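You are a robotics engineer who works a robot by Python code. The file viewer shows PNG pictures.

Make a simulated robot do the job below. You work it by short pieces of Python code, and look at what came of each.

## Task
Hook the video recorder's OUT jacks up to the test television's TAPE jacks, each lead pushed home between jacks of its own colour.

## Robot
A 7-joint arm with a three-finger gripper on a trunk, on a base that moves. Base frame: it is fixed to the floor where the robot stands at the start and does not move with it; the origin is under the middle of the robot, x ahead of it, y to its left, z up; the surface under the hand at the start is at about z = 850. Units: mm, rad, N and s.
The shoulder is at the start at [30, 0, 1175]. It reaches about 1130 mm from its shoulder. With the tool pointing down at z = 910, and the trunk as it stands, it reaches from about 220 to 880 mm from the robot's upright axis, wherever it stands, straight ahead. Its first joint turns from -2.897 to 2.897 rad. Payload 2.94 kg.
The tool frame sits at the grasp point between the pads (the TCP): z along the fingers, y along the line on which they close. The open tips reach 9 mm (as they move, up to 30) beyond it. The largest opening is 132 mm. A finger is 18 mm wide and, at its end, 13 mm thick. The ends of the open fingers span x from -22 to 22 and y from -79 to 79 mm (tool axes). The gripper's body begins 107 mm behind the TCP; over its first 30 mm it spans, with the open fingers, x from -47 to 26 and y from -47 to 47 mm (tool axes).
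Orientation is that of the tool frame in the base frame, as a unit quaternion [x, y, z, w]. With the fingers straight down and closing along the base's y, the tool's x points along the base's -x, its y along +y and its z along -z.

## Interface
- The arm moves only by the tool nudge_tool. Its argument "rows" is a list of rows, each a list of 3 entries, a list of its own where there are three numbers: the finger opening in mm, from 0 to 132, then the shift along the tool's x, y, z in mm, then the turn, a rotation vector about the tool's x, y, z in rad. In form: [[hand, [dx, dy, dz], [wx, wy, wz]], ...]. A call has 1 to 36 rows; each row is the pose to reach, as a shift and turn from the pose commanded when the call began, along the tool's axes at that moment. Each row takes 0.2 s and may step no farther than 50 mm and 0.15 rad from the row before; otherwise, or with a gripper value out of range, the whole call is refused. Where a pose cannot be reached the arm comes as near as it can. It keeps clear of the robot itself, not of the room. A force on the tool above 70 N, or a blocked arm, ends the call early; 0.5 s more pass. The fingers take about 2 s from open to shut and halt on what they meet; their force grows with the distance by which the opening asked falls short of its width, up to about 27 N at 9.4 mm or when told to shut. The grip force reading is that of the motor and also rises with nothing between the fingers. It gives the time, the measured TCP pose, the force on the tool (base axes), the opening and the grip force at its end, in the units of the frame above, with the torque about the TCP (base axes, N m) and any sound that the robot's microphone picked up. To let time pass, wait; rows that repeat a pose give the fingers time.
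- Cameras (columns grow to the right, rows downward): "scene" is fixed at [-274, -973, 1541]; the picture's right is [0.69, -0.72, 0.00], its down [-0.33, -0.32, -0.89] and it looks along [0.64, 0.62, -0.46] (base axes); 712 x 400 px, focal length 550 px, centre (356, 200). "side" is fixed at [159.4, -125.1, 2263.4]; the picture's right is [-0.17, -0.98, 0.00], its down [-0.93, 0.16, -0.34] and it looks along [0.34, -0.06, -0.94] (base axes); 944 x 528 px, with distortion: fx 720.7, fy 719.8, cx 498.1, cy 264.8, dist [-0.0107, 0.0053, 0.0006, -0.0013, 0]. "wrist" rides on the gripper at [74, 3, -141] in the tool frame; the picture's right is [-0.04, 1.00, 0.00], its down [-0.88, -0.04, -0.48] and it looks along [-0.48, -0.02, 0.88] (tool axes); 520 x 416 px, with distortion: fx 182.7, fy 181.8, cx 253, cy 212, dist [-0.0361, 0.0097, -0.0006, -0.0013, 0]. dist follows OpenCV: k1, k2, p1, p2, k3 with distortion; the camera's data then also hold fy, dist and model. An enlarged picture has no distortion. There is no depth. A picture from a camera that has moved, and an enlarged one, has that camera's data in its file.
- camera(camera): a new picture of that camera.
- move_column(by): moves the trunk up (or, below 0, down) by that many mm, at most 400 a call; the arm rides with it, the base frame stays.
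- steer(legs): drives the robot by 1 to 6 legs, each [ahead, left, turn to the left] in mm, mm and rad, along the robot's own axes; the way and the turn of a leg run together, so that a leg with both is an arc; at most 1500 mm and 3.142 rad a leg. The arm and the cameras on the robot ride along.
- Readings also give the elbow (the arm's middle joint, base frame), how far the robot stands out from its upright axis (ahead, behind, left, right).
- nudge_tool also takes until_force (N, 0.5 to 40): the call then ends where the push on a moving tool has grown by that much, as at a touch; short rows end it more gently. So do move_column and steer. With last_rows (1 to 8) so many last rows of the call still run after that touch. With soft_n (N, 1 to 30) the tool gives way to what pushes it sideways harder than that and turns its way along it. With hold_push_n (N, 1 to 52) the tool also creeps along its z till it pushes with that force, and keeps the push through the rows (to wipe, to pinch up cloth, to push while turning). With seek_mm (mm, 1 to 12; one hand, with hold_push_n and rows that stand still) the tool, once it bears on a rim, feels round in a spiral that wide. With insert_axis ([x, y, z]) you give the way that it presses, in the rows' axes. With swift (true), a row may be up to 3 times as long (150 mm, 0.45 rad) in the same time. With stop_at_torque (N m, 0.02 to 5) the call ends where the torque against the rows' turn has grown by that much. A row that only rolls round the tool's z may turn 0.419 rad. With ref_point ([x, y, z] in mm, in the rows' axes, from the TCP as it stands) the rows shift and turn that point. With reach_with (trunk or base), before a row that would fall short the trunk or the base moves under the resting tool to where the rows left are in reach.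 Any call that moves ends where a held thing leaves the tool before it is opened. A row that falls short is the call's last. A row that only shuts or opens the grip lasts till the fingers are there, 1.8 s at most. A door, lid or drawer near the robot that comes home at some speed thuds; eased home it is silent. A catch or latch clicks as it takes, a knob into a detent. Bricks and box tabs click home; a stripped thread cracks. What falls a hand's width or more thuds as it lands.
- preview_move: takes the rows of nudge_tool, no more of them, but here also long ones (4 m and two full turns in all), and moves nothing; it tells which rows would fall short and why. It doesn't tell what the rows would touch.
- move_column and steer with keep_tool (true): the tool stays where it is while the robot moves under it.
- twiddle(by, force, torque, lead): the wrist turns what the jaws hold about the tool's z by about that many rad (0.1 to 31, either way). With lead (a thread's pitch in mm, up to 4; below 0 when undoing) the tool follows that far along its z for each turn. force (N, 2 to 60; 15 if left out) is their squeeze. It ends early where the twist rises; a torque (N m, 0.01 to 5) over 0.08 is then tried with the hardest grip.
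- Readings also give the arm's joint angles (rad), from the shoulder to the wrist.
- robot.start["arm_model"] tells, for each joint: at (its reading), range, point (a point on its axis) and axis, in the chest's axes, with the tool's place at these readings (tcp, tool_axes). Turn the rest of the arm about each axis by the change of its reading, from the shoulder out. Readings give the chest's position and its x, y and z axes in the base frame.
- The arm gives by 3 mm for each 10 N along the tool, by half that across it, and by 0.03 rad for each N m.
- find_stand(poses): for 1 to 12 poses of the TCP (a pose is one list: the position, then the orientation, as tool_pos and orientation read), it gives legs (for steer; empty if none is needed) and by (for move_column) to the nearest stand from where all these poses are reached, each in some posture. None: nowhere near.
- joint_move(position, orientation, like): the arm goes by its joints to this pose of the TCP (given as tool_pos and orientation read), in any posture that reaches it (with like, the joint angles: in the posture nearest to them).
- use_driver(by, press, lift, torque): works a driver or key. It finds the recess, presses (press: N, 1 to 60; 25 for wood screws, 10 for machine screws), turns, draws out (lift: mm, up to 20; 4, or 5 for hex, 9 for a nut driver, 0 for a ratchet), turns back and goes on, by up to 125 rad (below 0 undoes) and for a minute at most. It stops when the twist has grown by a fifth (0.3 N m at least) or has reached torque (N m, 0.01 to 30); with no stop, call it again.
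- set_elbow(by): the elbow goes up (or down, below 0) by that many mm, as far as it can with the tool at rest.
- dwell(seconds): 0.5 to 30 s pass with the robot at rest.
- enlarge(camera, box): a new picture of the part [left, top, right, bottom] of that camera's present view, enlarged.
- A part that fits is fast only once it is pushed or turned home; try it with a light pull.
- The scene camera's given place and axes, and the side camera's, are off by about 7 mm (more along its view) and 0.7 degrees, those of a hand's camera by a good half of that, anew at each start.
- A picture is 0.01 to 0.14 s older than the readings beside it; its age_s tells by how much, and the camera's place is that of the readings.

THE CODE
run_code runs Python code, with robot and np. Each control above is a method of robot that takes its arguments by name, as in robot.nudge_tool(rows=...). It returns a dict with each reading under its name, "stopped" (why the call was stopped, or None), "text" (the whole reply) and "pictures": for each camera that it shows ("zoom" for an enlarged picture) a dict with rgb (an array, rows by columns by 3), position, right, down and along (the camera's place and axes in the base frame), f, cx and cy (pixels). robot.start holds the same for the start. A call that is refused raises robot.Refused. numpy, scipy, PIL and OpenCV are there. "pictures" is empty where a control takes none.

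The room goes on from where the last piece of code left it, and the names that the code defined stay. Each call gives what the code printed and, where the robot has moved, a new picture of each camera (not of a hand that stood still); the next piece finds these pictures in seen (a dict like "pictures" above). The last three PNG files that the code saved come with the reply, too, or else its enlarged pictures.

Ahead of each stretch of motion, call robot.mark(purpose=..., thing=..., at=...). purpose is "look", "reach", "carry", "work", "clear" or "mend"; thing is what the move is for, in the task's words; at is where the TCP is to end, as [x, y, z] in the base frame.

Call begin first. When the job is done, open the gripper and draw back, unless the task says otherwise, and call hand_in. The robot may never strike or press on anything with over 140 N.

Request:
begin()

```text
The code runs in /workdir/runs/start0.
clock: 0.0
tool_pos: [522.4, -112.9, 1142.1]
orientation: [0.0, 1.0, 0.0, -0.002]
ft_force: [-0.9, 0.4, -0.6]
moment: [0.02, 0.01, 0.02]
gripper_width: 132.1
grasp_force: 0.0
joint angles: [0.227, 0.026, 0.342, 1.749, 0.0, 1.021, -0.227]
elbow: [148.8, -29.0, 1592.1]
trunk travel left (down, up): [-239.0, 301.0]
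robot x, y, heading: [-0.3, 0.1, 0.002]
stands out: [579.0, 270.0, 274.0, 270.0]
chest position: [4.1, -1.1, 1174.1]
chest axes: [[1.0, 0.0, -0.0037], [0.0, 1.0, -0.0002], [0.0037, 0.0002, 1.0]]
at 0 s; pictures: scene, wrist, side
```

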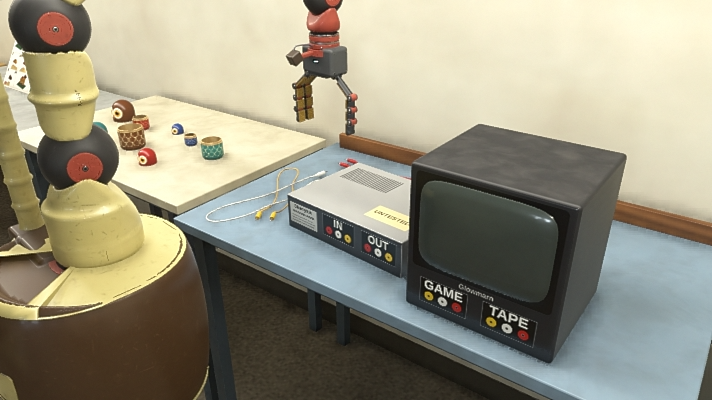

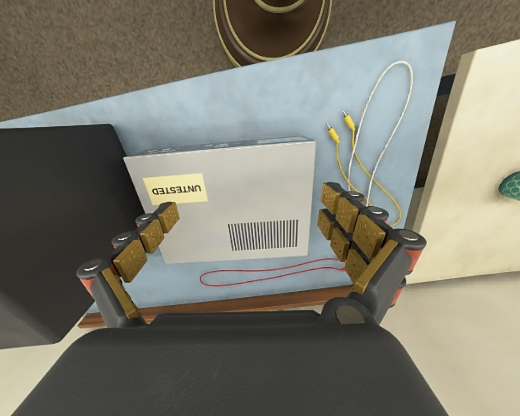

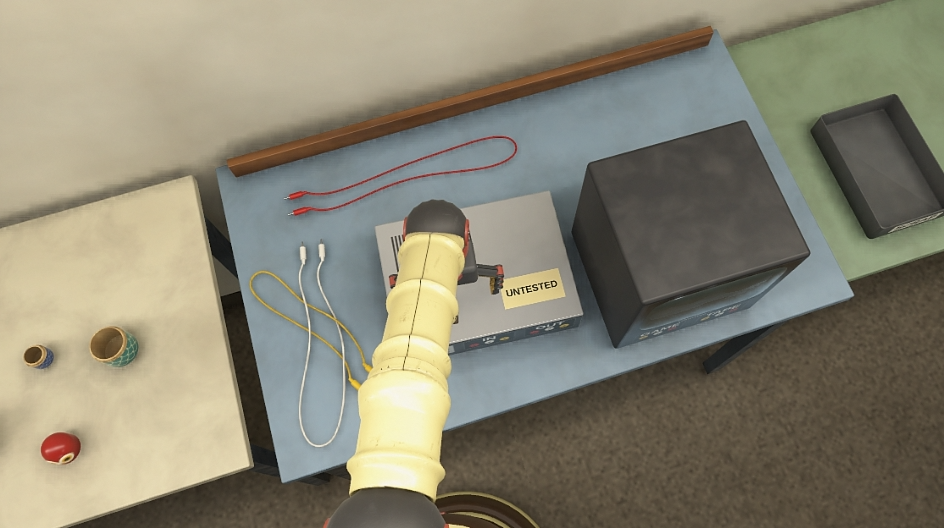

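```python
from PIL import Image
import json
print({k:v for k,v in robot.start.items() if k not in('pictures',)})
for k,p in robot.start['pictures'].items():
    print(k,{a:b for a,b in p.items() if a!='rgb'})
Z={}
def zoom(cam,box,name):
    r=robot.enlarge(camera=cam,box=box)
    p=r['pictures']['zoom']
    Z[name]=p
    Image.fromarray(p['rgb']).save(name+'.png')
    print(name,p['rgb'].shape,{a:b for a,b in p.items() if a!='rgb'})
    return p
zoom('scene',[280,180,420,290],'s_vcr')
zoom('scene',[405,260,555,360],'s_tv')
zoom('side',[230,170,450,460],'t_leads')
```

```text
{'stopped': None, 'text': 'clock: 0.0\ntool_pos: [522.4, -112.9, 1142.1]\norientation: [0.0, 1.0, 0.0, -0.002]\nft_force: [-0.9, 0.4, -0.6]\nmoment: [0.02, 0.01, 0.02]\ngripper_width: 132.1\ngrasp_force: 0.0\njoint angles: [0.227, 0.026, 0.342, 1.749, 0.0, 1.021, -0.227]\nelbow: [148.8, -29.0, 1592.1]\ntrunk travel left (down, up): [-239.0, 301.0]\nrobot x, y, heading: [-0.3, 0.1, 0.002]\nstands out: [579.0, 270.0, 274.0, 270.0]\nchest position: [4.1, -1.1, 1174.1]\nchest axes: [[1.0, 0.0, -0.0037], [0.0, 1.0, -0.0002], [0.0037, 0.0002, 1.0]]', 'clock': 0.0, 'tool_pos': [522.4, -112.9, 1142.1], 'orientation': [0.0, 1.0, 0.0, -0.002], 'ft_force': [-0.9, 0.4, -0.6], 'moment': [0.02, 0.01, 0.02], 'gripper_width': 132.1, 'grasp_force': 0.0, 'joint angles': [0.227, 0.026, 0.342, 1.749, 0.0, 1.021, -0.227], 'elbow': [148.8, -29.0, 1592.1], 'trunk travel left (down, up)': [-239.0, 301.0], 'robot x, y, heading': [-0.3, 0.1, 0.002], 'stands out': [579.0, 270.0, 274.0, 270.0], 'chest position': [4.1, -1.1, 1174.1], 'chest axes': [[1.0, 0.0, -0.0037], [0.0, 1.0, -0.0002], [0.0037, 0.0002, 1.0]], 'arm_model': {'at': [0.22707, 0.02635, 0.34208, 1.74882, 0.0007, 1.02189, -0.22742], 'range': [[-2.86234, 2.86234],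 [-1.46608, 2.05949], [-0.45379, 1.65806], [0.03491, 2.56563], [-2.86234, 2.86234], [-2.00713, 2.00713], [-3.00197, 3.00197]], 'point': [[26.3, -0.2, -176.8], [25.7, -0.2, 1.2], [30.6, -1.6, 224.7], [146.2, -28.5, 418.8], [277.3, -58.8, 386.1], [511.5, -112.7, 241.1], [511.9, -112.7, 171.1]], 'axis': [[0.0037, 0.0002, -1.0], [0.2251, 0.9743, 0.001], [0.2251, 0.9743, 0.001], [0.2251, 0.9743, 0.001], [0.8343, -0.1922, -0.5167], [0.2254, 0.9743, 0.0016], [0.0062, 0.0002, -1.0]], 'slides': [False, False, False, False, False, False, False], 'tcp': [513.2, -112.7, -26.9], 'tool_axes': [[-1.0, -0.0001, -0.0062], [-0.0001, 1.0, 0.0002], [0.0062, 0.0002, -1.0]]}}
scene {'position': array([-274., -973., 1541.]), 'right': array([ 0.692 , -0.7219,  0.    ]), 'down': array([-0.3295, -0.3158, -0.8898]), 'along': array([ 0.6423,  0.6157, -0.4564]), 'f': 549.5, 'cx': 356.0, 'cy': 200.0, 'age_s': 0.051}
wrist {'position': array([ 448.7, -107.2, 1282.9]), 'right': array([4.190e-02, 9.992e-01, 4.000e-04]), 'down': array([ 0.8794, -0.037 ,  0.4745]), 'along': array([ 0.4742, -0.0195, -0.8802]), 'f': 182.7, 'cx': 253.0, 'cy': 212.0, 'fy': 181.8, 'dist': array([-0.0361,  0.0097, -0.0006, -0.0013,  0.    ]), 'model': 'radial', 'age_s': 0.031}
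side {'position': array([ 159.4, -125.1, 2263.4]), 'right': array([-0.1745, -0.9847,  0.    ]), 'down': array([-0.9254,  0.164 , -0.3416]), 'along': array([ 0.3363, -0.0596, -0.9399]), 'f': 720.7, 'cx': 498.1, 'cy': 264.8, 'fy': 719.8, 'dist': array([-0.0107,  0.0053,  0.0006, -0.0013,  0.    ]), 'model': 'radial', 'age_s': 0.044}
s_vcr (400, 712, 3) {'position': array([-274., -973., 1541.]), 'right': array([ 0.692 , -0.7219,  0.    ]), 'down': array([-0.3295, -0.3158, -0.8898]), 'along': array([ 0.6423,  0.6157, -0.4564]), 'f': 1998.2, 'cx': 377.8, 'cy': 72.7, 'age_s': 0.051}
s_tv (400, 712, 3) {'position': array([-274., -973., 1541.]), 'right': array([ 0.692 , -0.7219,  0.    ]), 'down': array([-0.3295, -0.3158, -0.8898]), 'along': array([ 0.6423,  0.6157, -0.4564]), 'f': 2198.0, 'cx': -140.0, 'cy': -240.0, 'age_s': 0.051}
t_leads (523, 944, 3) {'position': array([ 159.4, -125.1, 2263.4]), 'right': array([-0.1745, -0.9847,  0.    ]), 'down': array([-0.9254,  0.164 , -0.3416]), 'along': array([ 0.3363, -0.0596, -0.9399]), 'f': 1297.5, 'cx': 756.5, 'cy': 171.0, 'age_s': 0.044}
at 0 s; pictures: s_vcr.png, s_tv.png, t_leads.png
```

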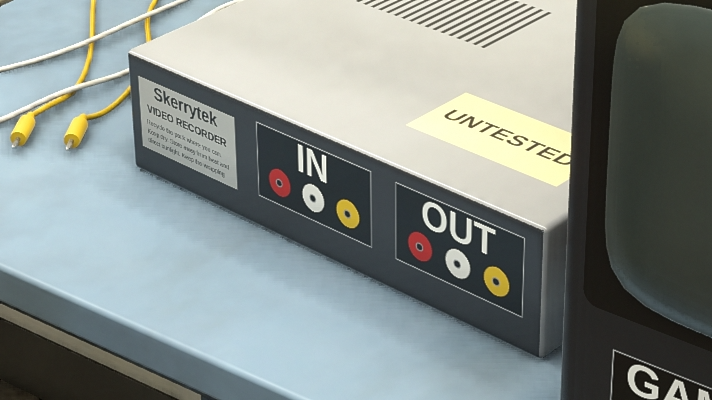

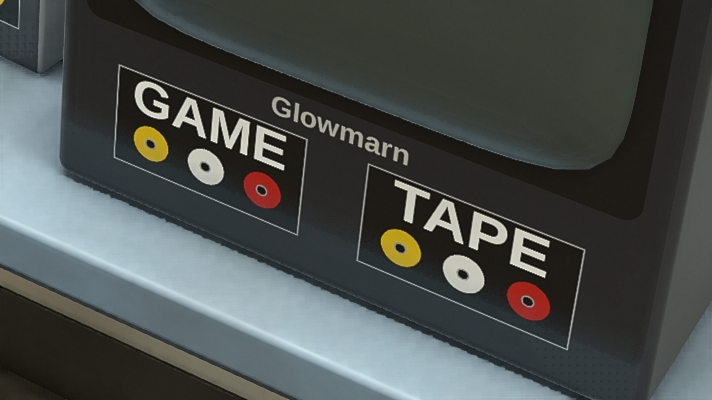

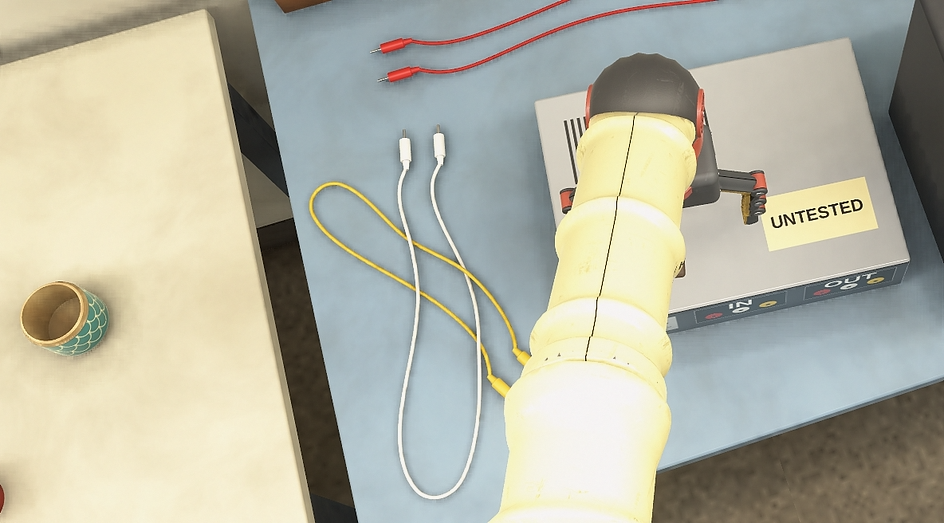

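```python
zoom('side',[270,180,360,270],'t_plugs')
zoom('side',[270,290,380,400],'t_cross')
zoom('wrist',[300,90,400,190],'w_yel')
```

```text
t_plugs (523, 944, 3) {'position': array([ 159.4, -125.1, 2263.4]), 'right': array([-0.1745, -0.9847,  0.    ]), 'down': array([-0.9254,  0.164 , -0.3416]), 'along': array([ 0.3363, -0.0596, -0.9399]), 'f': 4179.1, 'cx': 1533.7, 'cy': 492.9, 'age_s': 0.044}
t_cross (523, 944, 3) {'position': array([ 159.4, -125.1, 2263.4]), 'right': array([-0.1745, -0.9847,  0.    ]), 'down': array([-0.9254,  0.164 , -0.3416]), 'along': array([ 0.3363, -0.0596, -0.9399]), 'f': 3420.5, 'cx': 1293.3, 'cy': -119.6, 'age_s': 0.044}
w_yel (417, 520, 3) {'position': array([ 448.7, -107.2, 1282.9]), 'right': array([4.190e-02, 9.992e-01, 4.000e-04]), 'down': array([ 0.8794, -0.037 ,  0.4745]), 'along': array([ 0.4742, -0.0195, -0.8802]), 'f': 731.8, 'cx': -138.6, 'cy': 505.9, 'age_s': 0.031}
at 0 s; pictures: t_plugs.png, t_cross.png, w_yel.png
```

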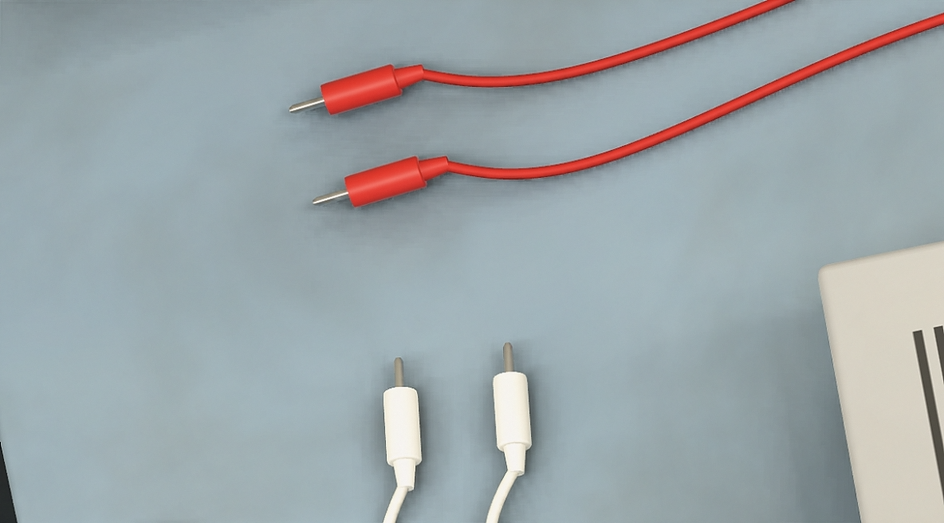

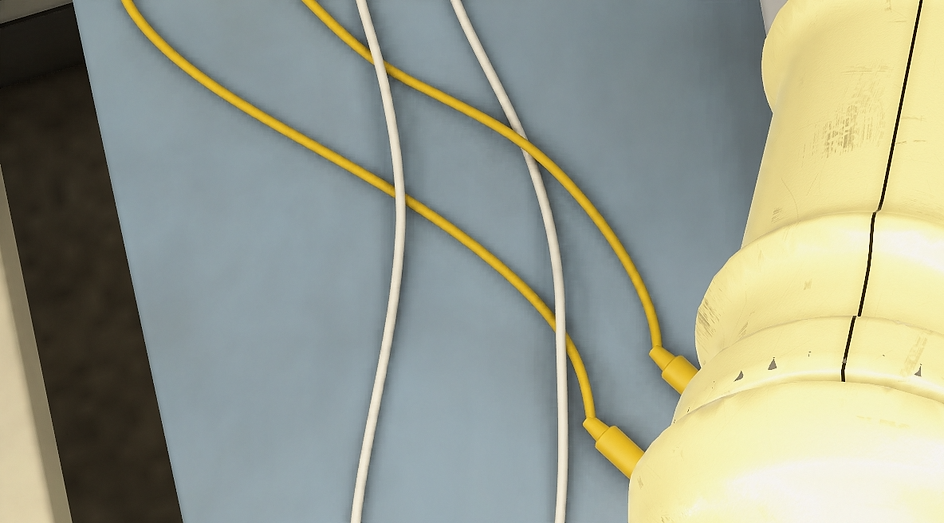

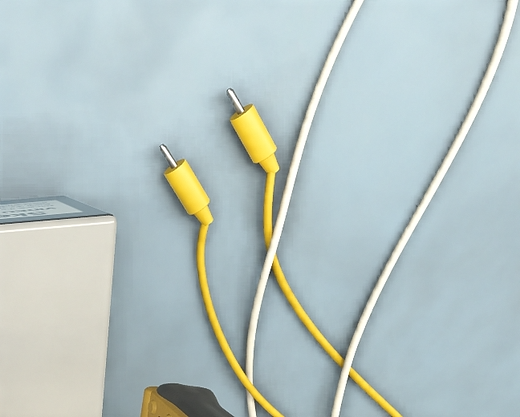

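```python
zoom('side',[460,290,617,378],'t_vcr')
zoom('side',[610,280,767,368],'t_tv')
zoom('scene',[200,140,370,235],'s_leads')
```

```text
t_vcr (523, 944, 3) {'position': array([ 159.4, -125.1, 2263.4]), 'right': array([-0.1745, -0.9847,  0.    ]), 'down': array([-0.9254,  0.164 , -0.3416]), 'along': array([ 0.3363, -0.0596, -0.9399]), 'f': 4275.6, 'cx': 231.8, 'cy': -150.0, 'age_s': 0.044}
t_tv (523, 944, 3) {'position': array([ 159.4, -125.1, 2263.4]), 'right': array([-0.1745, -0.9847,  0.    ]), 'down': array([-0.9254,  0.164 , -0.3416]), 'along': array([ 0.3363, -0.0596, -0.9399]), 'f': 4267.4, 'cx': -658.3, 'cy': -90.0, 'age_s': 0.044}
s_leads (400, 712, 3) {'position': array([-274., -973., 1541.]), 'right': array([ 0.692 , -0.7219,  0.    ]), 'down': array([-0.3295, -0.3158, -0.8898]), 'along': array([ 0.6423,  0.6157, -0.4564]), 'f': 2301.4, 'cx': 653.4, 'cy': 252.4, 'age_s': 0.051}
at 0 s; pictures: t_vcr.png, t_tv.png, s_leads.png
```

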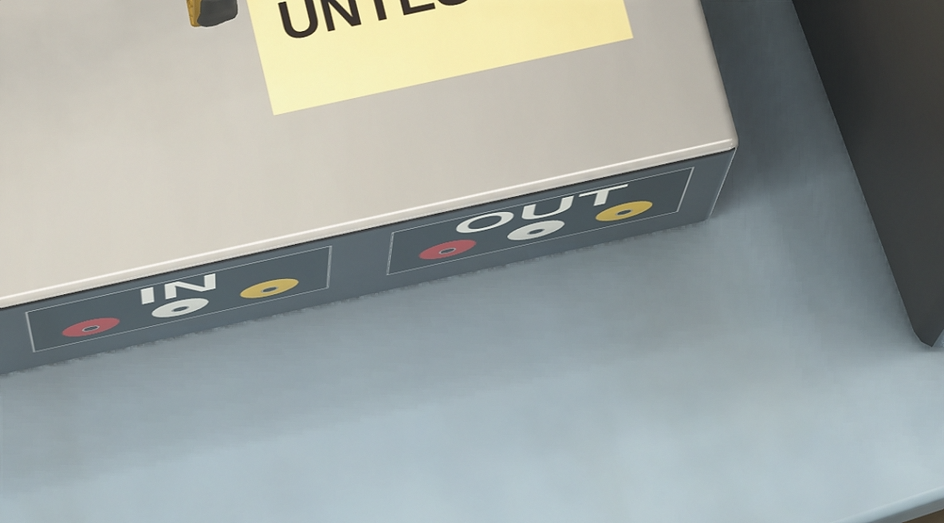

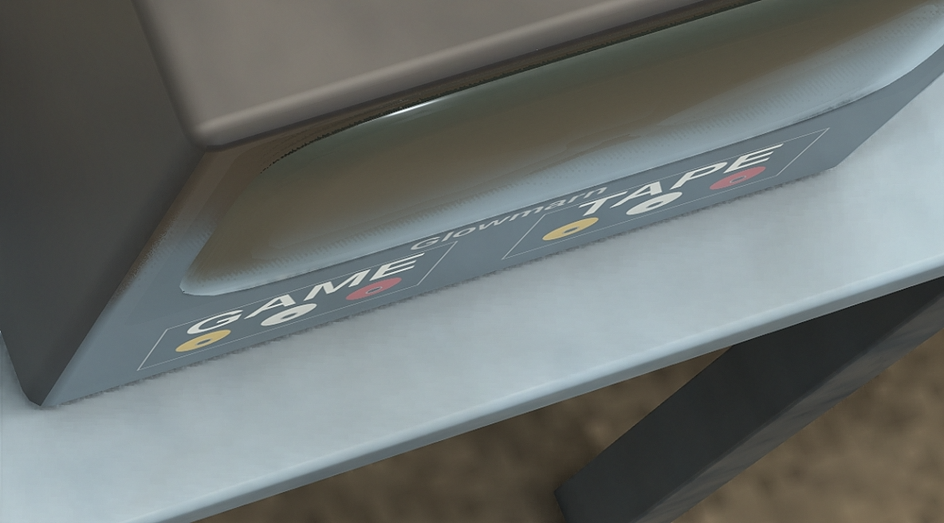

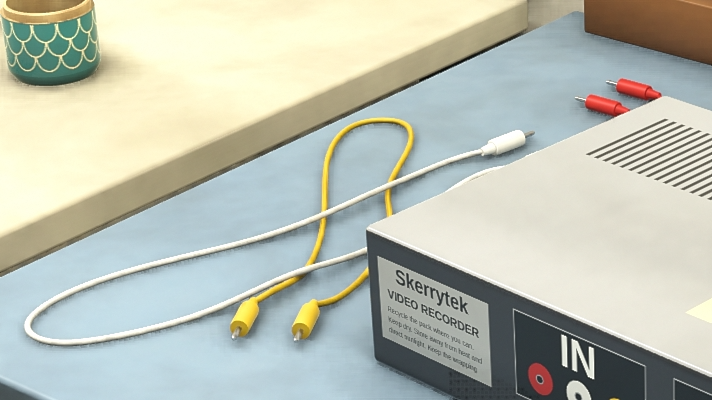

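```python
import cv2
from scipy.spatial.transform import Rotation as Rot
np.set_printoptions(precision=2,suppress=True,linewidth=150)
def ray(p,u,v):
    if 'dist' in p and p['dist'] is not None:
        K=np.array([[p['f'],0,p['cx']],[0,p.get('fy',p['f']),p['cy']],[0,0,1]])
        x,y=cv2.undistortPoints(np.array([[[u,v]]],float),K,np.array(p['dist']))[0,0]
    else:
        x=(u-p['cx'])/p['f'];y=(v-p['cy'])/p.get('fy',p['f'])
    d=np.array(p['right'])*x+np.array(p['down'])*y+np.array(p['along'])
    return np.array(p['position'],float),d/np.linalg.norm(d)
def onz(p,u,v,z):
    o,d=ray(p,u,v);return o+d*(z-o[2])/d[2]
def proj(p,X):
    q=np.array(X,float)-p['position']
    x=q@p['right']/(q@p['along']);y=q@p['down']/(q@p['along'])
    if 'dist' in p:
        k1,k2,p1,p2,k3=p['dist'];r2=x*x+y*y;s=1+k1*r2+k2*r2*r2+k3*r2**3
        x,y=x*s+2*p1*x*y+p2*(r2+2*x*x),y*s+p1*(r2+2*y*y)+2*p2*x*y
    return np.array([p['f']*x+p['cx'],p.get('fy',p['f'])*y+p['cy']]).T
def tri(*obs):
    A=np.zeros((3,3));b=np.zeros(3);R=[]
    for p,u,v in obs:
        o,d=ray(p,u,v);M=np.eye(3)-np.outer(d,d);A+=M;b+=M@o;R.append((o,M))
    X=np.linalg.solve(A,b)
    return X,np.array([np.linalg.norm(M@(X-o)) for o,M in R])
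S0=robot.start['pictures']
pts={
'out_r':[('s_vcr',419.5,247),('t_vcr',447.5,250.5)],
'out_w':[('s_vcr',457.5,264),('t_vcr',536,231)],
'out_y':[('s_vcr',496.5,282),('t_vcr',624,212)],
'in_r':[('s_vcr',279.5,183),('t_vcr',91,328)],
'in_y':[('s_vcr',347.5,214),('t_vcr',269.5,289)],
'tape_y':[('s_tv',400.5,248),('t_tv',570,229)],
'tape_w':[('s_tv',463.5,274),('t_tv',654,204)],
'tape_r':[('s_tv',528,301),('t_tv',738,179)],
'game_y':[('s_tv',151,144),('t_tv',203,341)],
'game_r':[('s_tv',262,190.5),('t_tv',373.5,289.5)],
'red1tip':[('s_leads',605,82),('t_plugs',290,109)],
'red2tip':[('s_leads',575,98),('t_plugs',313,202)],
'wh1tip':[('s_leads',535,132),('t_plugs',399,358)],
'vcr_tr':[('s_vcr',545,229),('t_vcr',735,146)],
'y1tip':[('s_leads',233,339),('w_yel',229,89)],
'y2tip':[('s_leads',295,341),('w_yel',162,145)],
'y1tail':[('s_leads',254,298),('w_yel',273,170),('t_cross',588,420)],
'y2tail':[('s_leads',315,301),('w_yel',208,222),('t_cross',655,350)],
}
for k,o in pts.items():
    print(k,*tri(*[(Z[n],u,v) for n,u,v in o]))
for n,(u,v) in dict(a=(281,482),b=(853,295),c=(218,168),d=(718,31)).items(): print(n,onz(S0['side'],u,v,850))
for n,(u,v) in dict(r1t=(290,109),r1f=(325,98),r1b=(396,81),r1e=(423,73),r2t=(313,202),r2f=(349,191),r2b=(421,173),r2e=(447,165),w1t=(399,358),w1f=(400,389),w1b=(404,460),w1e=(405,488),w2t=(508,343),w2f=(510,374),w2b=(514,446),w2e=(516,473),wl=(385,425),wr=(420,425)).items(): print(n,onz(Z['t_plugs'],u,v,856))
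```

```text
out_r [ 504.38 -260.22  877.42] [1.9 1.9]
out_w [ 505.72 -290.62  877.75] [1.93 1.93]
out_y [ 507.02 -320.95  877.73] [1.96 1.96]
in_r [ 499.62 -138.92  876.3 ] [2.21 2.21]
in_y [ 502.05 -199.5   876.87] [2.05 2.05]
tape_y [ 471.38 -600.31  880.12] [1.63 1.63]
tape_w [ 474.9  -630.55  880.41] [1.78 1.78]
tape_r [ 478.29 -660.74  880.75] [1.75 1.75]
game_y [ 455.54 -469.65  879.47] [1.63 1.63]
game_r [ 462.71 -530.04  879.75] [1.66 1.66]
red1tip [908.44 217.56 830.73] [3.13 3.13]
red2tip [868.8  211.62 831.  ] [3.6 3.6]
wh1tip [799.79 184.59 832.78] [3.95 3.95]
vcr_tr [ 509.84 -353.94  927.95] [2. 2.]
y1tip [448.06  85.88 837.6 ] [2.3 2.3]
y2tip [473.05  54.95 837.75] [1.83 1.83]
y1tail [486.65 116.96 839.39] [3.57 1.68 2.98]
y2tail [511.96  86.28 838.64] [3.49 1.85 3.36]
a [307.85 263.11 850.  ]
b [ 472.2  -924.45  850.  ]
c [995.5  351.01 850.  ]
d [1156.44 -832.53  850.  ]
r1t [892.5 213.2 856. ]
r1f [894.74 200.08 856.  ]
r1b [897.11 173.56 856.  ]
r1e [898.64 163.4  856.  ]
r2t [853.31 207.67 856.  ]
r2f [855.42 194.29 856.  ]
r2b [858.05 167.59 856.  ]
r2e [859.61 157.87 856.  ]
w1t [786.   181.68 856.  ]
w1f [773.86 182.32 856.  ]
w1b [746.19 183.19 856.  ]
w1e [735.41 183.73 856.  ]
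w2t [784.96 142.22 856.  ]
w2f [772.75 142.62 856.  ]
w2b [744.67 143.77 856.  ]
w2e [734.2  144.02 856.  ]
wl [760.86 188.81 856.  ]
wr [758.66 176.38 856.  ]
at 0 s; pictures: none, as the robot has not moved
```

```python
zoom('scene',[260,0,390,140],'s_grip')
zoom('scene',[280,72,370,139],'s_grip2')
zoom('wrist',[110,100,330,276],'w_vcr')
```

```text
s_grip (400, 712, 3) {'position': array([-274., -973., 1541.]), 'right': array([ 0.69, -0.72,  0.  ]), 'down': array([-0.33, -0.32, -0.89]), 'along': array([ 0.64,  0.62, -0.46]), 'f': 1570.0, 'cx': 444.6, 'cy': 571.4, 'age_s': 0.051}
s_grip2 (400, 712, 3) {'position': array([-274., -973., 1541.]), 'right': array([ 0.69, -0.72,  0.  ]), 'down': array([-0.33, -0.32, -0.89]), 'along': array([ 0.64,  0.62, -0.46]), 'f': 3280.6, 'cx': 541.1, 'cy': 764.2, 'age_s': 0.051}
w_vcr (417, 520, 3) {'position': array([ 448.7, -107.2, 1282.9]), 'right': array([0.04, 1.  , 0.  ]), 'down': array([ 0.88, -0.04,  0.47]), 'along': array([ 0.47, -0.02, -0.88]), 'f': 421.3, 'cx': 338.1, 'cy': 265.6, 'age_s': 0.031}
at 0 s; pictures: s_grip.png, s_grip2.png, w_vcr.png
```

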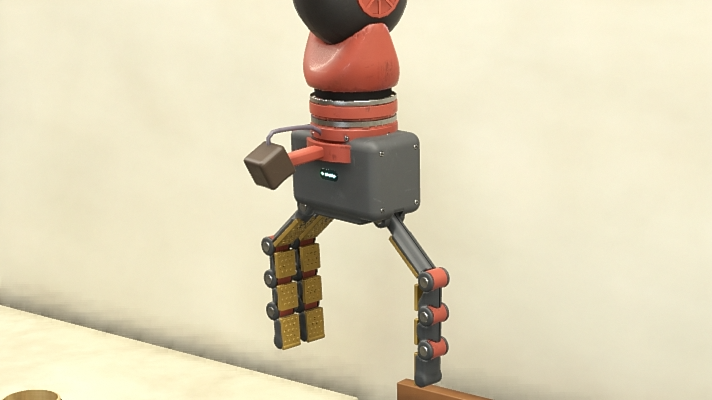

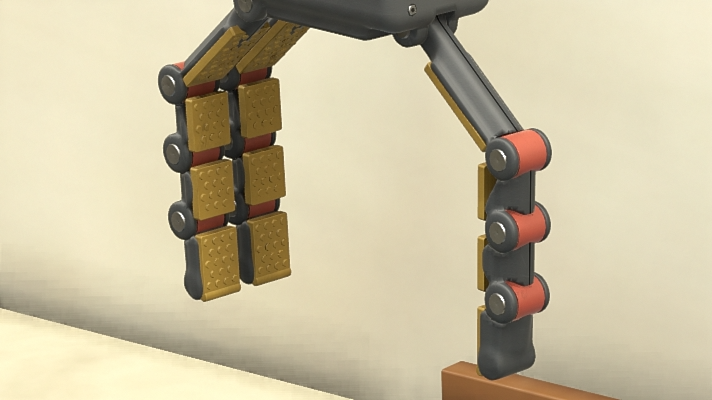

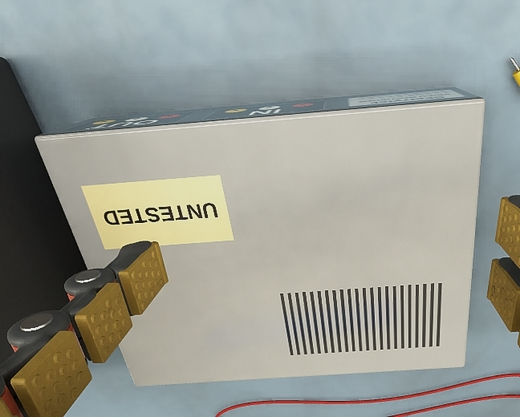

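```python
from scipy import ndimage as ndi
from scipy.optimize import least_squares
def zoom(cam,box,name,save=True):
    r=robot.enlarge(camera=cam,box=[float(b) for b in box])
    p=r['pictures']['zoom'];p['cam']=cam
    Z[name]=p
    if save: Image.fromarray(p['rgb']).save(name+'.png')
    return p
for k in Z: Z[k]['cam']={'s':'scene','t':'side','w':'wrist'}[k[0]]
for k in S0: S0[k]['cam']=k; Z[k+'0']=S0[k]
SZ={'scene':(712,400),'side':(944,528),'wrist':(520,416)}
def zat(cam,X,name,mag=6,save=True,base=None):
    p=base or (S0[cam] if cam!='wrist' else robot.camera(camera='wrist')['pictures']['wrist'])
    u,v=proj(p,X);W,H=SZ[cam];w=W/mag/2;h=H/mag/2
    u=np.clip(u,w,W-w);v=np.clip(v,h,H-h)
    return zoom(cam,[round(u-w),round(v-h),round(u+w),round(v+h)],name,save)
def ring(p,u,v,R):
    # centroid of the filled coloured disc round (u,v)
    im=p['rgb'].astype(float);H,W=im.shape[:2]
    x0,x1,y0,y1=int(max(0,u-R)),int(min(W,u+R)),int(max(0,v-R)),int(min(H,v+R))
    s=cv2.resize(im[y0:y1,x0:x1,0],None,fx=4,fy=4,interpolation=cv2.INTER_CUBIC)
    s=cv2.GaussianBlur(s,(0,0),2)
    cy,cx=int((v-y0)*4),int((u-x0)*4)
    r=int(R*4*0.4)
    hi=np.percentile(s[cy-r//3:cy+r//3,cx-r:cx+r],80);lo=np.percentile(s,25)
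    m=ndi.binary_fill_holes(s>(hi+lo)/2)
    m=ndi.binary_opening(m,iterations=8)
    l,n=ndi.label(m);m=l==l[cy,cx]
    c=max(cv2.findContours(m.astype(np.uint8),cv2.RETR_EXTERNAL,cv2.CHAIN_APPROX_NONE)[0],key=len)
    (ex,ey),(a,b),ang=cv2.fitEllipse(c)
    return x0+(ex+.5)/4,y0+(ey+.5)/4,a/4,b/4
for n,L in {'s_vcr':[(419.5,247),(457.5,264),(496.5,282),(279.5,183),(313,198),(347.5,214)],'t_vcr':[(447.5,250.5),(536,231),(624,212),(91,328),(180,308),(269.5,289)],'s_tv':[(400.5,248),(463.5,274),(528,301),(151,144),(205,167),(262,190.5)],'t_tv':[(570,229),(654,204),(738,179),(203,341),(288,315),(373.5,289.5)]}.items():
    print(n,[np.round(ring(Z[n],u,v,28 if n[0]=='s' else 40),1).tolist() for u,v in L])
zat('scene',[522,-46,1140],'s_f1');zat('scene',[522,-180,1140],'s_f2');zat('side',[522,-190,1140],'t_f2')
```

```text
s_vcr [[420.1, 246.6, 20.5, 31.5], [457.8, 263.8, 21.2, 32.2], [496.6, 281.4, 21.7, 32.6], [279.8, 182.8, 18.4, 29.8], [313.3, 198.1, 18.8, 30.1], [347.9, 213.8, 19.6, 30.8]]
t_vcr [[447.5, 249.5, 13.7, 57.0], [535.9, 230.2, 13.7, 57.5], [624.0, 211.0, 13.7, 57.3], [90.8, 327.1, 13.9, 57.3], [180.0, 307.8, 13.9, 57.1], [269.2, 288.3, 13.9, 58.5]]
s_tv [[400.9, 248.0, 31.7, 45.0], [463.7, 274.2, 32.5, 46.1], [528.6, 301.2, 33.2, 47.2], [151.1, 143.9, 28.3, 40.5], [205.9, 166.7, 29.1, 41.6], [262.2, 190.2, 29.8, 42.4]]
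t_tv [[570.5, 228.8, 9.6, 58.8], [654.3, 203.3, 9.6, 58.2], [737.5, 178.0, 9.5, 59.1], [203.3, 340.7, 10.1, 57.1], [288.7, 314.7, 9.9, 58.2], [373.9, 288.7, 9.8, 58.0]]
at 0 s; pictures: s_f1.png, s_f2.png, t_f2.png
```

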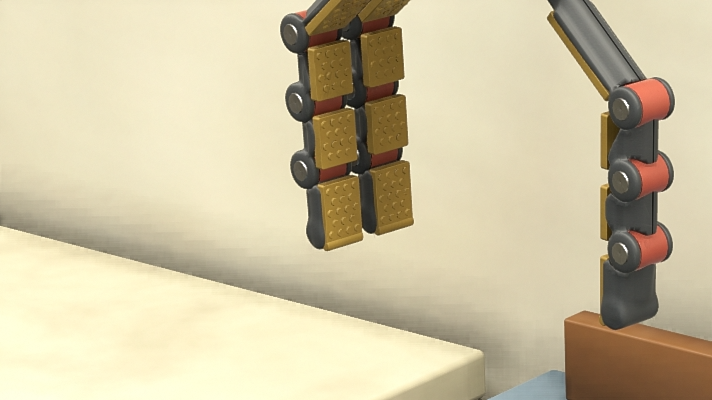

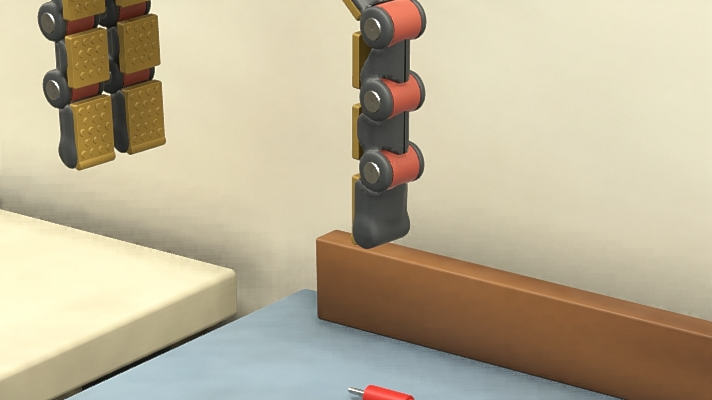

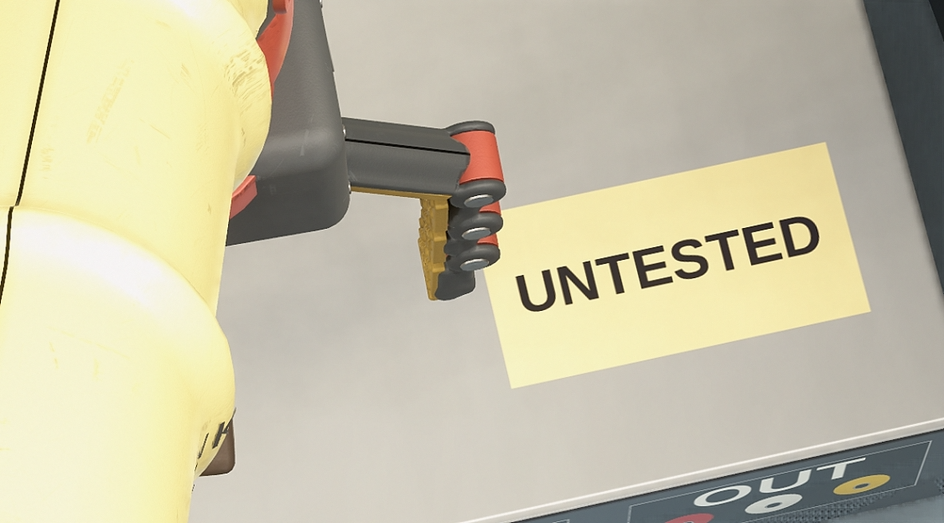

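```python
zoom('wrist',[130,160,217,229],'w_f2');zoom('wrist',[290,165,377,234],'w_f1');zoom('wrist',[222,200,309,269],'w_vent')
```

```text
at 0 s; pictures: w_f2.png, w_f1.png, w_vent.png
```

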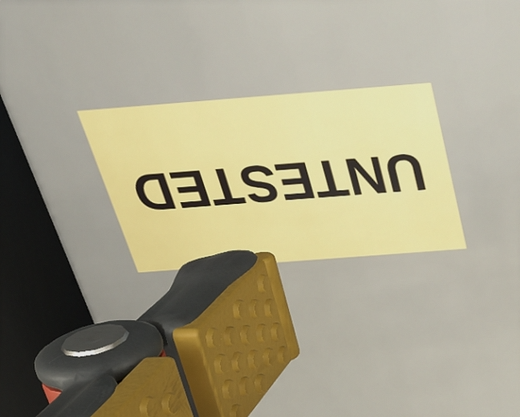

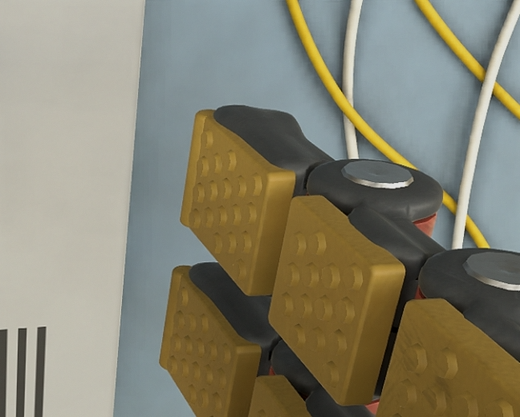

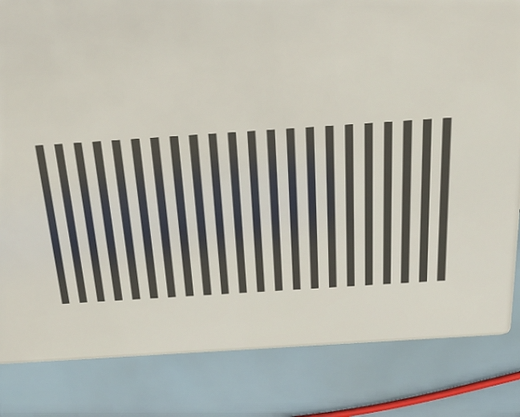

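```python
zoom('scene',[320,160,439,227],'s_top');zoom('side',[350,200,507,288],'t_vent');zoom('scene',[320,200,439,267],'s_out')
```

```text
at 0 s; pictures: s_top.png, t_vent.png, s_out.png
```

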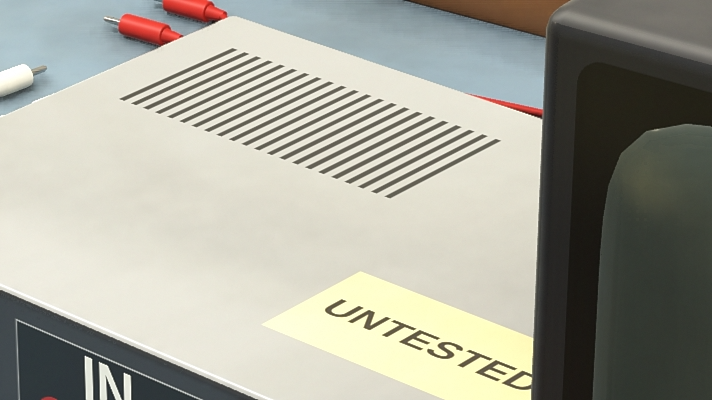

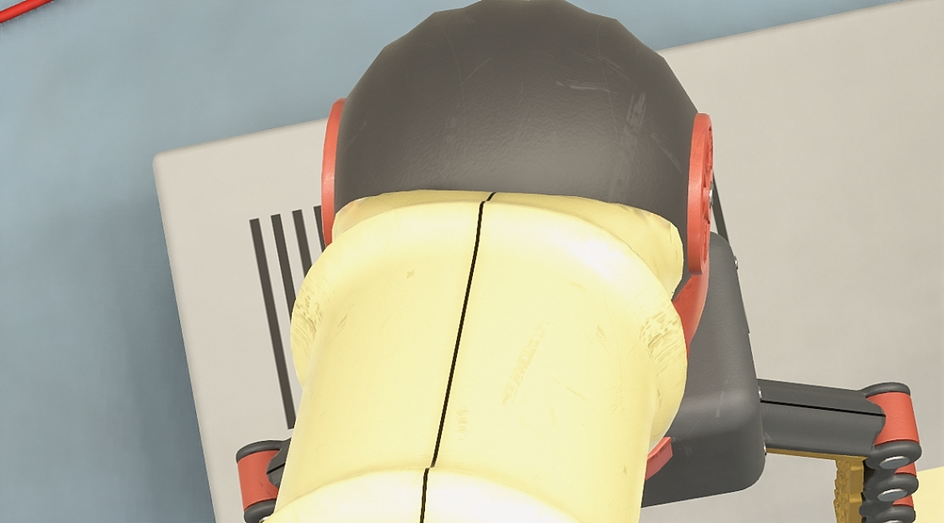

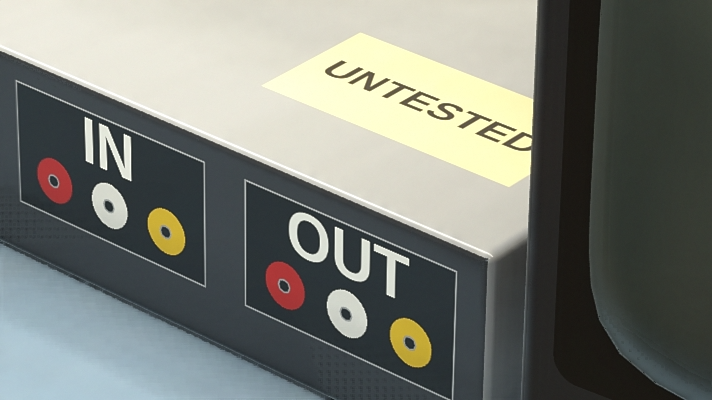

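```python
OBS={}
def add(n,*o): OBS.setdefault(n,[]).extend(o)
for names,(a,La),(b,Lb) in [(['out_r','out_w','out_y','in_r','in_w','in_y'],('s_vcr',[(419.5,247),(457.5,264),(496.5,282),(279.5,183),(313,198),(347.5,214)]),('t_vcr',[(447.5,250.5),(536,231),(624,212),(91,328),(180,308),(269.5,289)])),(['tape_y','tape_w','tape_r','game_y','game_w','game_r'],('s_tv',[(400.5,248),(463.5,274),(528,301),(151,144),(205,167),(262,190.5)]),('t_tv',[(570,229),(654,204),(738,179),(203,341),(288,315),(373.5,289.5)]))]:
    for n,pa,pb in zip(names,La,Lb):
        add(n,(a,*ring(Z[a],*pa,28)[:2],.4),(b,*ring(Z[b],*pb,40)[:2],.4))
add('lab_fl',('s_out',261.5,85.5,1),('t_f2',511.5,388.5,1),('w_f2',431,82.5,1))
add('lab_fr',('s_out',508.5,187,1),('t_f2',871.5,311.5,1),('w_f2',77.5,111.5,1))
add('lab_bl',('s_out',360.5,32.5,1),('w_f2',467,248.5,1))
add('lab_br',('t_f2',825.5,142,1),('w_f2',138,272.5,1))
add('v_fl',('s_top',119,98.5,1),('t_vent',287,429.5,1),('w_vent',452,117.5,1))
add('v_bl',('s_top',232,48,1),('t_vent',249.5,220,1),('w_vent',445,280.5,1))
add('v_fr',('s_top',391,198.5,1),('w_vent',35.5,145.5,1))
add('v_br',('s_top',501.5,141,1),('w_vent',62.5,304,1))
for n in ['red1tip','red2tip','wh1tip','y1tip','y2tip','y1tail','y2tail']: add(n,*[(a,u,v,2) for a,u,v in pts[n]])
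add('capT',('s_f2',372,173.5,1.5),('t_f2',474,265,1.5),('w_f2',95,338,2))
add('capF',('s_f1',299.5,171.5,1.5),('w_f1',378,171.5,2))
add('tipF1',('s_f1',327,249,1.5),('w_f1',198,111,3))
add('tipF2',('s_f1',363,239,1.5),('w_f1',181,223,3))
add('tipT1',('t_f2',430,299,2),('w_f2',272,253,3))
CAMS=['scene','side','wrist']
COR={c:np.zeros(6) for c in CAMS}
def cor(p,C=None):
    c=(C or COR)[p['cam']]
    R=np.array([p['right'],p['down'],p['along']]).T
    U,_,V=np.linalg.svd(R);R=U@V
    q=dict(p);q['position']=np.array(p['position'])+R@c[:3]
    R2=R@Rot.from_rotvec(c[3:]/1000).as_matrix()
    q['right'],q['down'],q['along']=R2.T
    return q
P0=np.array(robot.start['tool_pos']);R0=Rot.from_quat(robot.start['orientation']).as_matrix()
EXTRA=[]
def ba(verbose=True):
    global COR,PT
    names=list(OBS)
    x0=np.concatenate([COR[c] for c in CAMS]+[tri(*[(cor(Z[a]),u,v) for a,u,v,s in OBS[n]])[0] for n in names])
    pics={a for n in names for a,*_ in OBS[n]}
    def un(x): return {c:x[6*i:6*i+6] for i,c in enumerate(CAMS)},{n:x[18+3*i:21+3*i] for i,n in enumerate(names)}
    def f(x):
        C,P=un(x);r=[];Q={a:cor(Z[a],C) for a in pics}
        for n in names:
            for a,u,v,s in OBS[n]: r+=list((proj(Q[a],P[n])-[u,v])/s)
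        for c in CAMS:
            k=.55 if c=='wrist' else 1
            r+=list(C[c]/(k*np.array([4,4,7,7,7,7])))
        for g in (['out_r','out_w','out_y','in_r','in_w','in_y'],['tape_y','tape_w','tape_r','game_y','game_w','game_r'],['lab_fl','lab_fr','lab_bl','lab_br','v_fl','v_bl','v_fr','v_br']):
            z=np.array([P[n][2] for n in g]);r+=list((z-z.mean())/.15)
        z=np.array([P[n][2] for n in ['red1tip','red2tip','wh1tip','y1tip','y2tip','y1tail','y2tail']]);r+=list((z-z.mean())/.7)
        T={n:R0.T@(P[n]-P0) for n in ['capT','capF','tipF1','tipF2','tipT1']}
        r+=list((T['tipF1']-[22,66,9])/1)+list((T['tipF2']-[4,66,9])/1)+list((T['tipT1']-[9,-66,9])/1)
        r+=[(T['capT'][1]+T['capF'][1])/.5,(T['capT'][2]-T['capF'][2])/.5]
        for e in EXTRA: r+=list(e(C,P))
        return np.array(r)
    s=least_squares(f,x0,loss='soft_l1',f_scale=2)
    COR,PT=un(s.x)
    if verbose:
        sd=np.sqrt(np.diag(np.linalg.inv(s.jac.T@s.jac)));SC,SP=un(sd)
        print('cost',s.cost,len(s.fun)-len(s.x))
        for c in CAMS: print(c,COR[c],SC[c])
        for n in names: print(n,PT[n],SP[n],[np.round(np.linalg.norm(proj(cor(Z[a]),PT[n])-[u,v]),1).item() for a,u,v,_ in OBS[n]])
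ba()
for n in ['capT','capF','tipF1','tipF2','tipT1']: print(n,R0.T@(PT[n]-P0))
```

```text
cost 10.969963270839237 84
scene [ 1.12  6.57  4.17 11.06 -5.16  3.42] [2.85 1.95 4.98 1.42 2.23 1.91]
side [2.53 2.73 2.63 1.77 0.12 5.32] [2.46 2.81 4.69 2.31 2.   2.38]
wrist [ 2.42 -1.5  -2.08  4.38 -4.49 -1.37] [0.51 0.69 1.03 2.22 2.27 2.31]
out_r [ 499.67 -259.74  888.97] [1.03 0.82 1.5 ] [0.1, 0.0]
out_w [ 500.85 -289.78  888.96] [1.06 0.9  1.5 ] [0.0, 0.0]
out_y [ 502.   -319.81  888.97] [1.1 1.  1.5] [0.1, 0.0]
in_r [ 494.99 -139.52  888.96] [0.95 0.63 1.5 ] [0.0, 0.0]
in_w [ 496.15 -169.43  888.95] [0.96 0.65 1.5 ] [0.1, 0.0]
in_y [ 497.33 -199.47  888.94] [0.98 0.69 1.5 ] [0.1, 0.0]
tape_y [ 465.84 -596.89  888.95] [1.55 2.04 1.57] [0.0, 0.0]
tape_w [ 469.34 -626.8   888.96] [1.61 2.17 1.58] [0.0, 0.0]
tape_r [ 472.85 -656.66  888.94] [1.68 2.29 1.58] [0.1, 0.1]
game_y [ 450.68 -467.25  888.95] [1.3  1.53 1.56] [0.1, 0.0]
game_w [ 454.19 -497.22  888.94] [1.36 1.65 1.56] [0.0, 0.0]
game_r [ 457.69 -527.19  888.96] [1.41 1.76 1.57] [0.1, 0.1]
lab_fl [ 540.87 -208.69  939.09] [0.96 0.66 1.35] [0.3, 0.3, 0.3]
lab_fr [ 545.51 -327.92  939.09] [1.1  1.03 1.36] [0.6, 0.7, 0.5]
lab_bl [ 600.74 -206.34  939.07] [1.11 0.71 1.36] [0.1, 0.1]
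lab_br [ 605.21 -325.69  939.09] [1.21 1.06 1.36] [0.3, 0.3]
v_fl [652.78 -16.32 939.07] [1.24 0.83 1.36] [0.5, 0.5, 0.2]
v_bl [728.55 -13.66 939.08] [1.53 0.94 1.36] [0.2, 0.2, 0.4]
v_fr [ 658.92 -171.2   939.06] [1.28 0.73 1.36] [0.6, 0.6]
v_br [ 734.75 -168.26  939.06] [1.58 0.84 1.36] [0.3, 0.2]
red1tip [895.57 209.62 853.14] [2.64 2.04 1.95] [1.6, 0.6]
red2tip [856.44 204.16 853.1 ] [2.47 1.97 1.95] [1.0, 0.2]
wh1tip [789.01 178.37 853.16] [2.18 1.81 1.94] [0.9, 0.4]
y1tip [442.36  81.6  853.11] [1.29 1.54 1.91] [0.8, 0.4]
y2tip [466.8   51.34 853.15] [1.31 1.45 1.91] [0.5, 0.3]
y1tail [481.9  112.72 853.45] [1.24 1.43 1.92] [2.0, 1.1, 0.2]
y2tail [506.41  82.19 853.41] [1.25 1.33 1.91] [1.5, 0.2, 0.5]
capT [ 512.16 -191.69 1161.61] [0.73 0.52 0.86] [0.9, 1.0, 0.8]
capF [ 499.14  -34.17 1161.61] [0.76 0.53 0.9 ] [0.3, 0.2]
tipF1 [ 500.41  -46.53 1133.4 ] [0.68 0.57 0.77] [0.5, 0.7]
tipF2 [ 518.61  -46.55 1133.13] [0.7  0.58 0.76] [0.7, 1.3]
tipT1 [ 513.54 -179.36 1133.35] [0.7  0.59 0.87] [1.1, 1.2]
capT [ 10.32 -78.79 -19.47]
capF [ 23.34  78.73 -19.42]
tipF1 [21.96 66.37  8.79]
tipF2 [ 3.75 66.35  8.98]
tipT1 [  8.83 -66.46   8.78]
at 0 s; pictures: none, as the robot has not moved
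```

```python
zoom('scene',[395,150,595,370],'s_tvall');zoom('side',[600,235,825,360],'t_tvall');zoom('wrist',[0,90,160,218],'w_tv')
```

```text
at 0 s; pictures: s_tvall.png, t_tvall.png, w_tv.png
```

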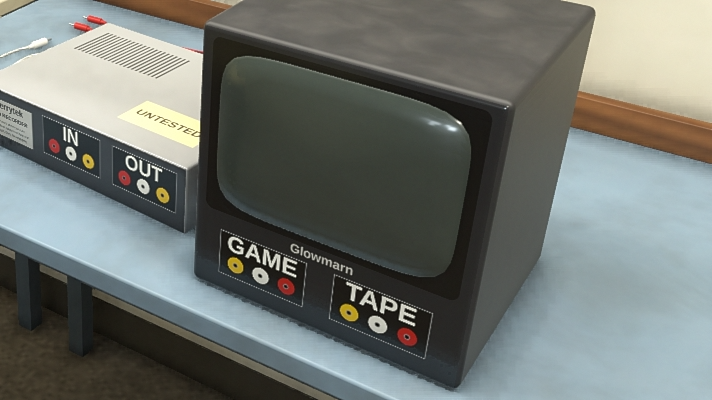

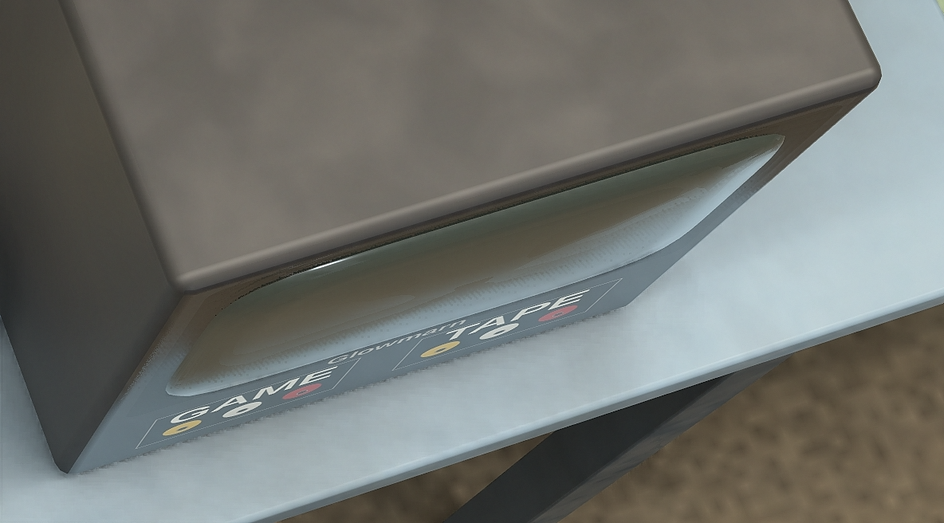

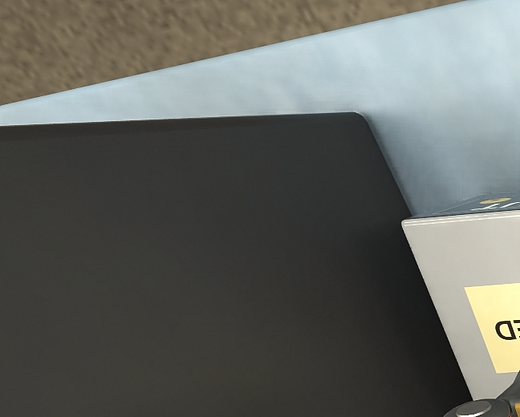

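```python
UP=np.array([0,0,1.])
def unit(v): v=np.array(v,float);return v/np.linalg.norm(v)
def panel(a,b):
    r=PT[b]-PT[a];r[2]=0;r=unit(r);return r,np.cross(UP,r)  # right, inward
rT,nT=panel('game_y','tape_r');rV,nV=panel('in_r','out_y');print(rT,nT,np.degrees(np.arctan2(nT[1],nT[0])),rV,nV,np.degrees(np.arctan2(nV[1],nV[0])))
def rect(p,O,ex,ey,xr,yr,s,grid=None):
    xs=np.arange(xr[0],xr[1],1/s)+.5/s;ys=np.arange(yr[1],yr[0],-1/s)-.5/s
    G=np.array(O)+xs[None,:,None]*ex+ys[:,None,None]*ey
    uv=proj(cor(p),G.reshape(-1,3)).reshape(len(ys),len(xs),2).astype(np.float32)-.5
    im=cv2.remap(p['rgb'],uv[...,0],uv[...,1],cv2.INTER_CUBIC)
    if grid:
        o=im.copy()
        for x in np.arange(np.ceil(xr[0]/grid)*grid,xr[1],grid):
            cv2.line(o,(int((x-xr[0])*s),0),(int((x-xr[0])*s),len(ys)),(0,255,0),1)
        for y in np.arange(np.ceil(yr[0]/grid)*grid,yr[1],grid):
            cv2.line(o,(0,int((yr[1]-y)*s)),(len(xs),int((yr[1]-y)*s)),(0,255,0),1)
        im=cv2.addWeighted(im,.7,o,.3,0)
        for x in np.arange(np.ceil(xr[0]/grid)*grid,xr[1],grid): cv2.putText(im,'%g'%x,(int((x-xr[0])*s)+1,10),0,.35,(255,0,255),1)
        for y in np.arange(np.ceil(yr[0]/grid)*grid,yr[1],grid): cv2.putText(im,'%g'%y,(0,int((yr[1]-y)*s)-1),0,.35,(255,0,255),1)
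    return im
def save(im,n): Image.fromarray(im).save(n+'.png')
O=(PT['game_r']+PT['tape_y'])/2
save(np.hstack([rect(Z[n],O,rT,UP,(-180,180),(-60,280),2,20) for n in('s_tvall','t_tvall')]),'tvrect')
EX=np.array([1.,0,0]);EY=np.array([0,1.,0])
save(rect(Z['side0'],[0,0,849],-EY,EX,(-380,900),(250,1100),1,50),'table')
save(rect(Z['t_plugs'],[0,0,853.2],-EY,EX,(-200,-120),(715,800),10,5),'wplug')
```

```text
[ 0.12 -0.99  0.  ] [ 0.99  0.12 -0.  ] 6.673483998948918 [ 0.04 -1.    0.  ] [ 1.    0.04 -0.  ] 2.228450562755602
at 0 s; pictures: tvrect.png, table.png, wplug.png
```

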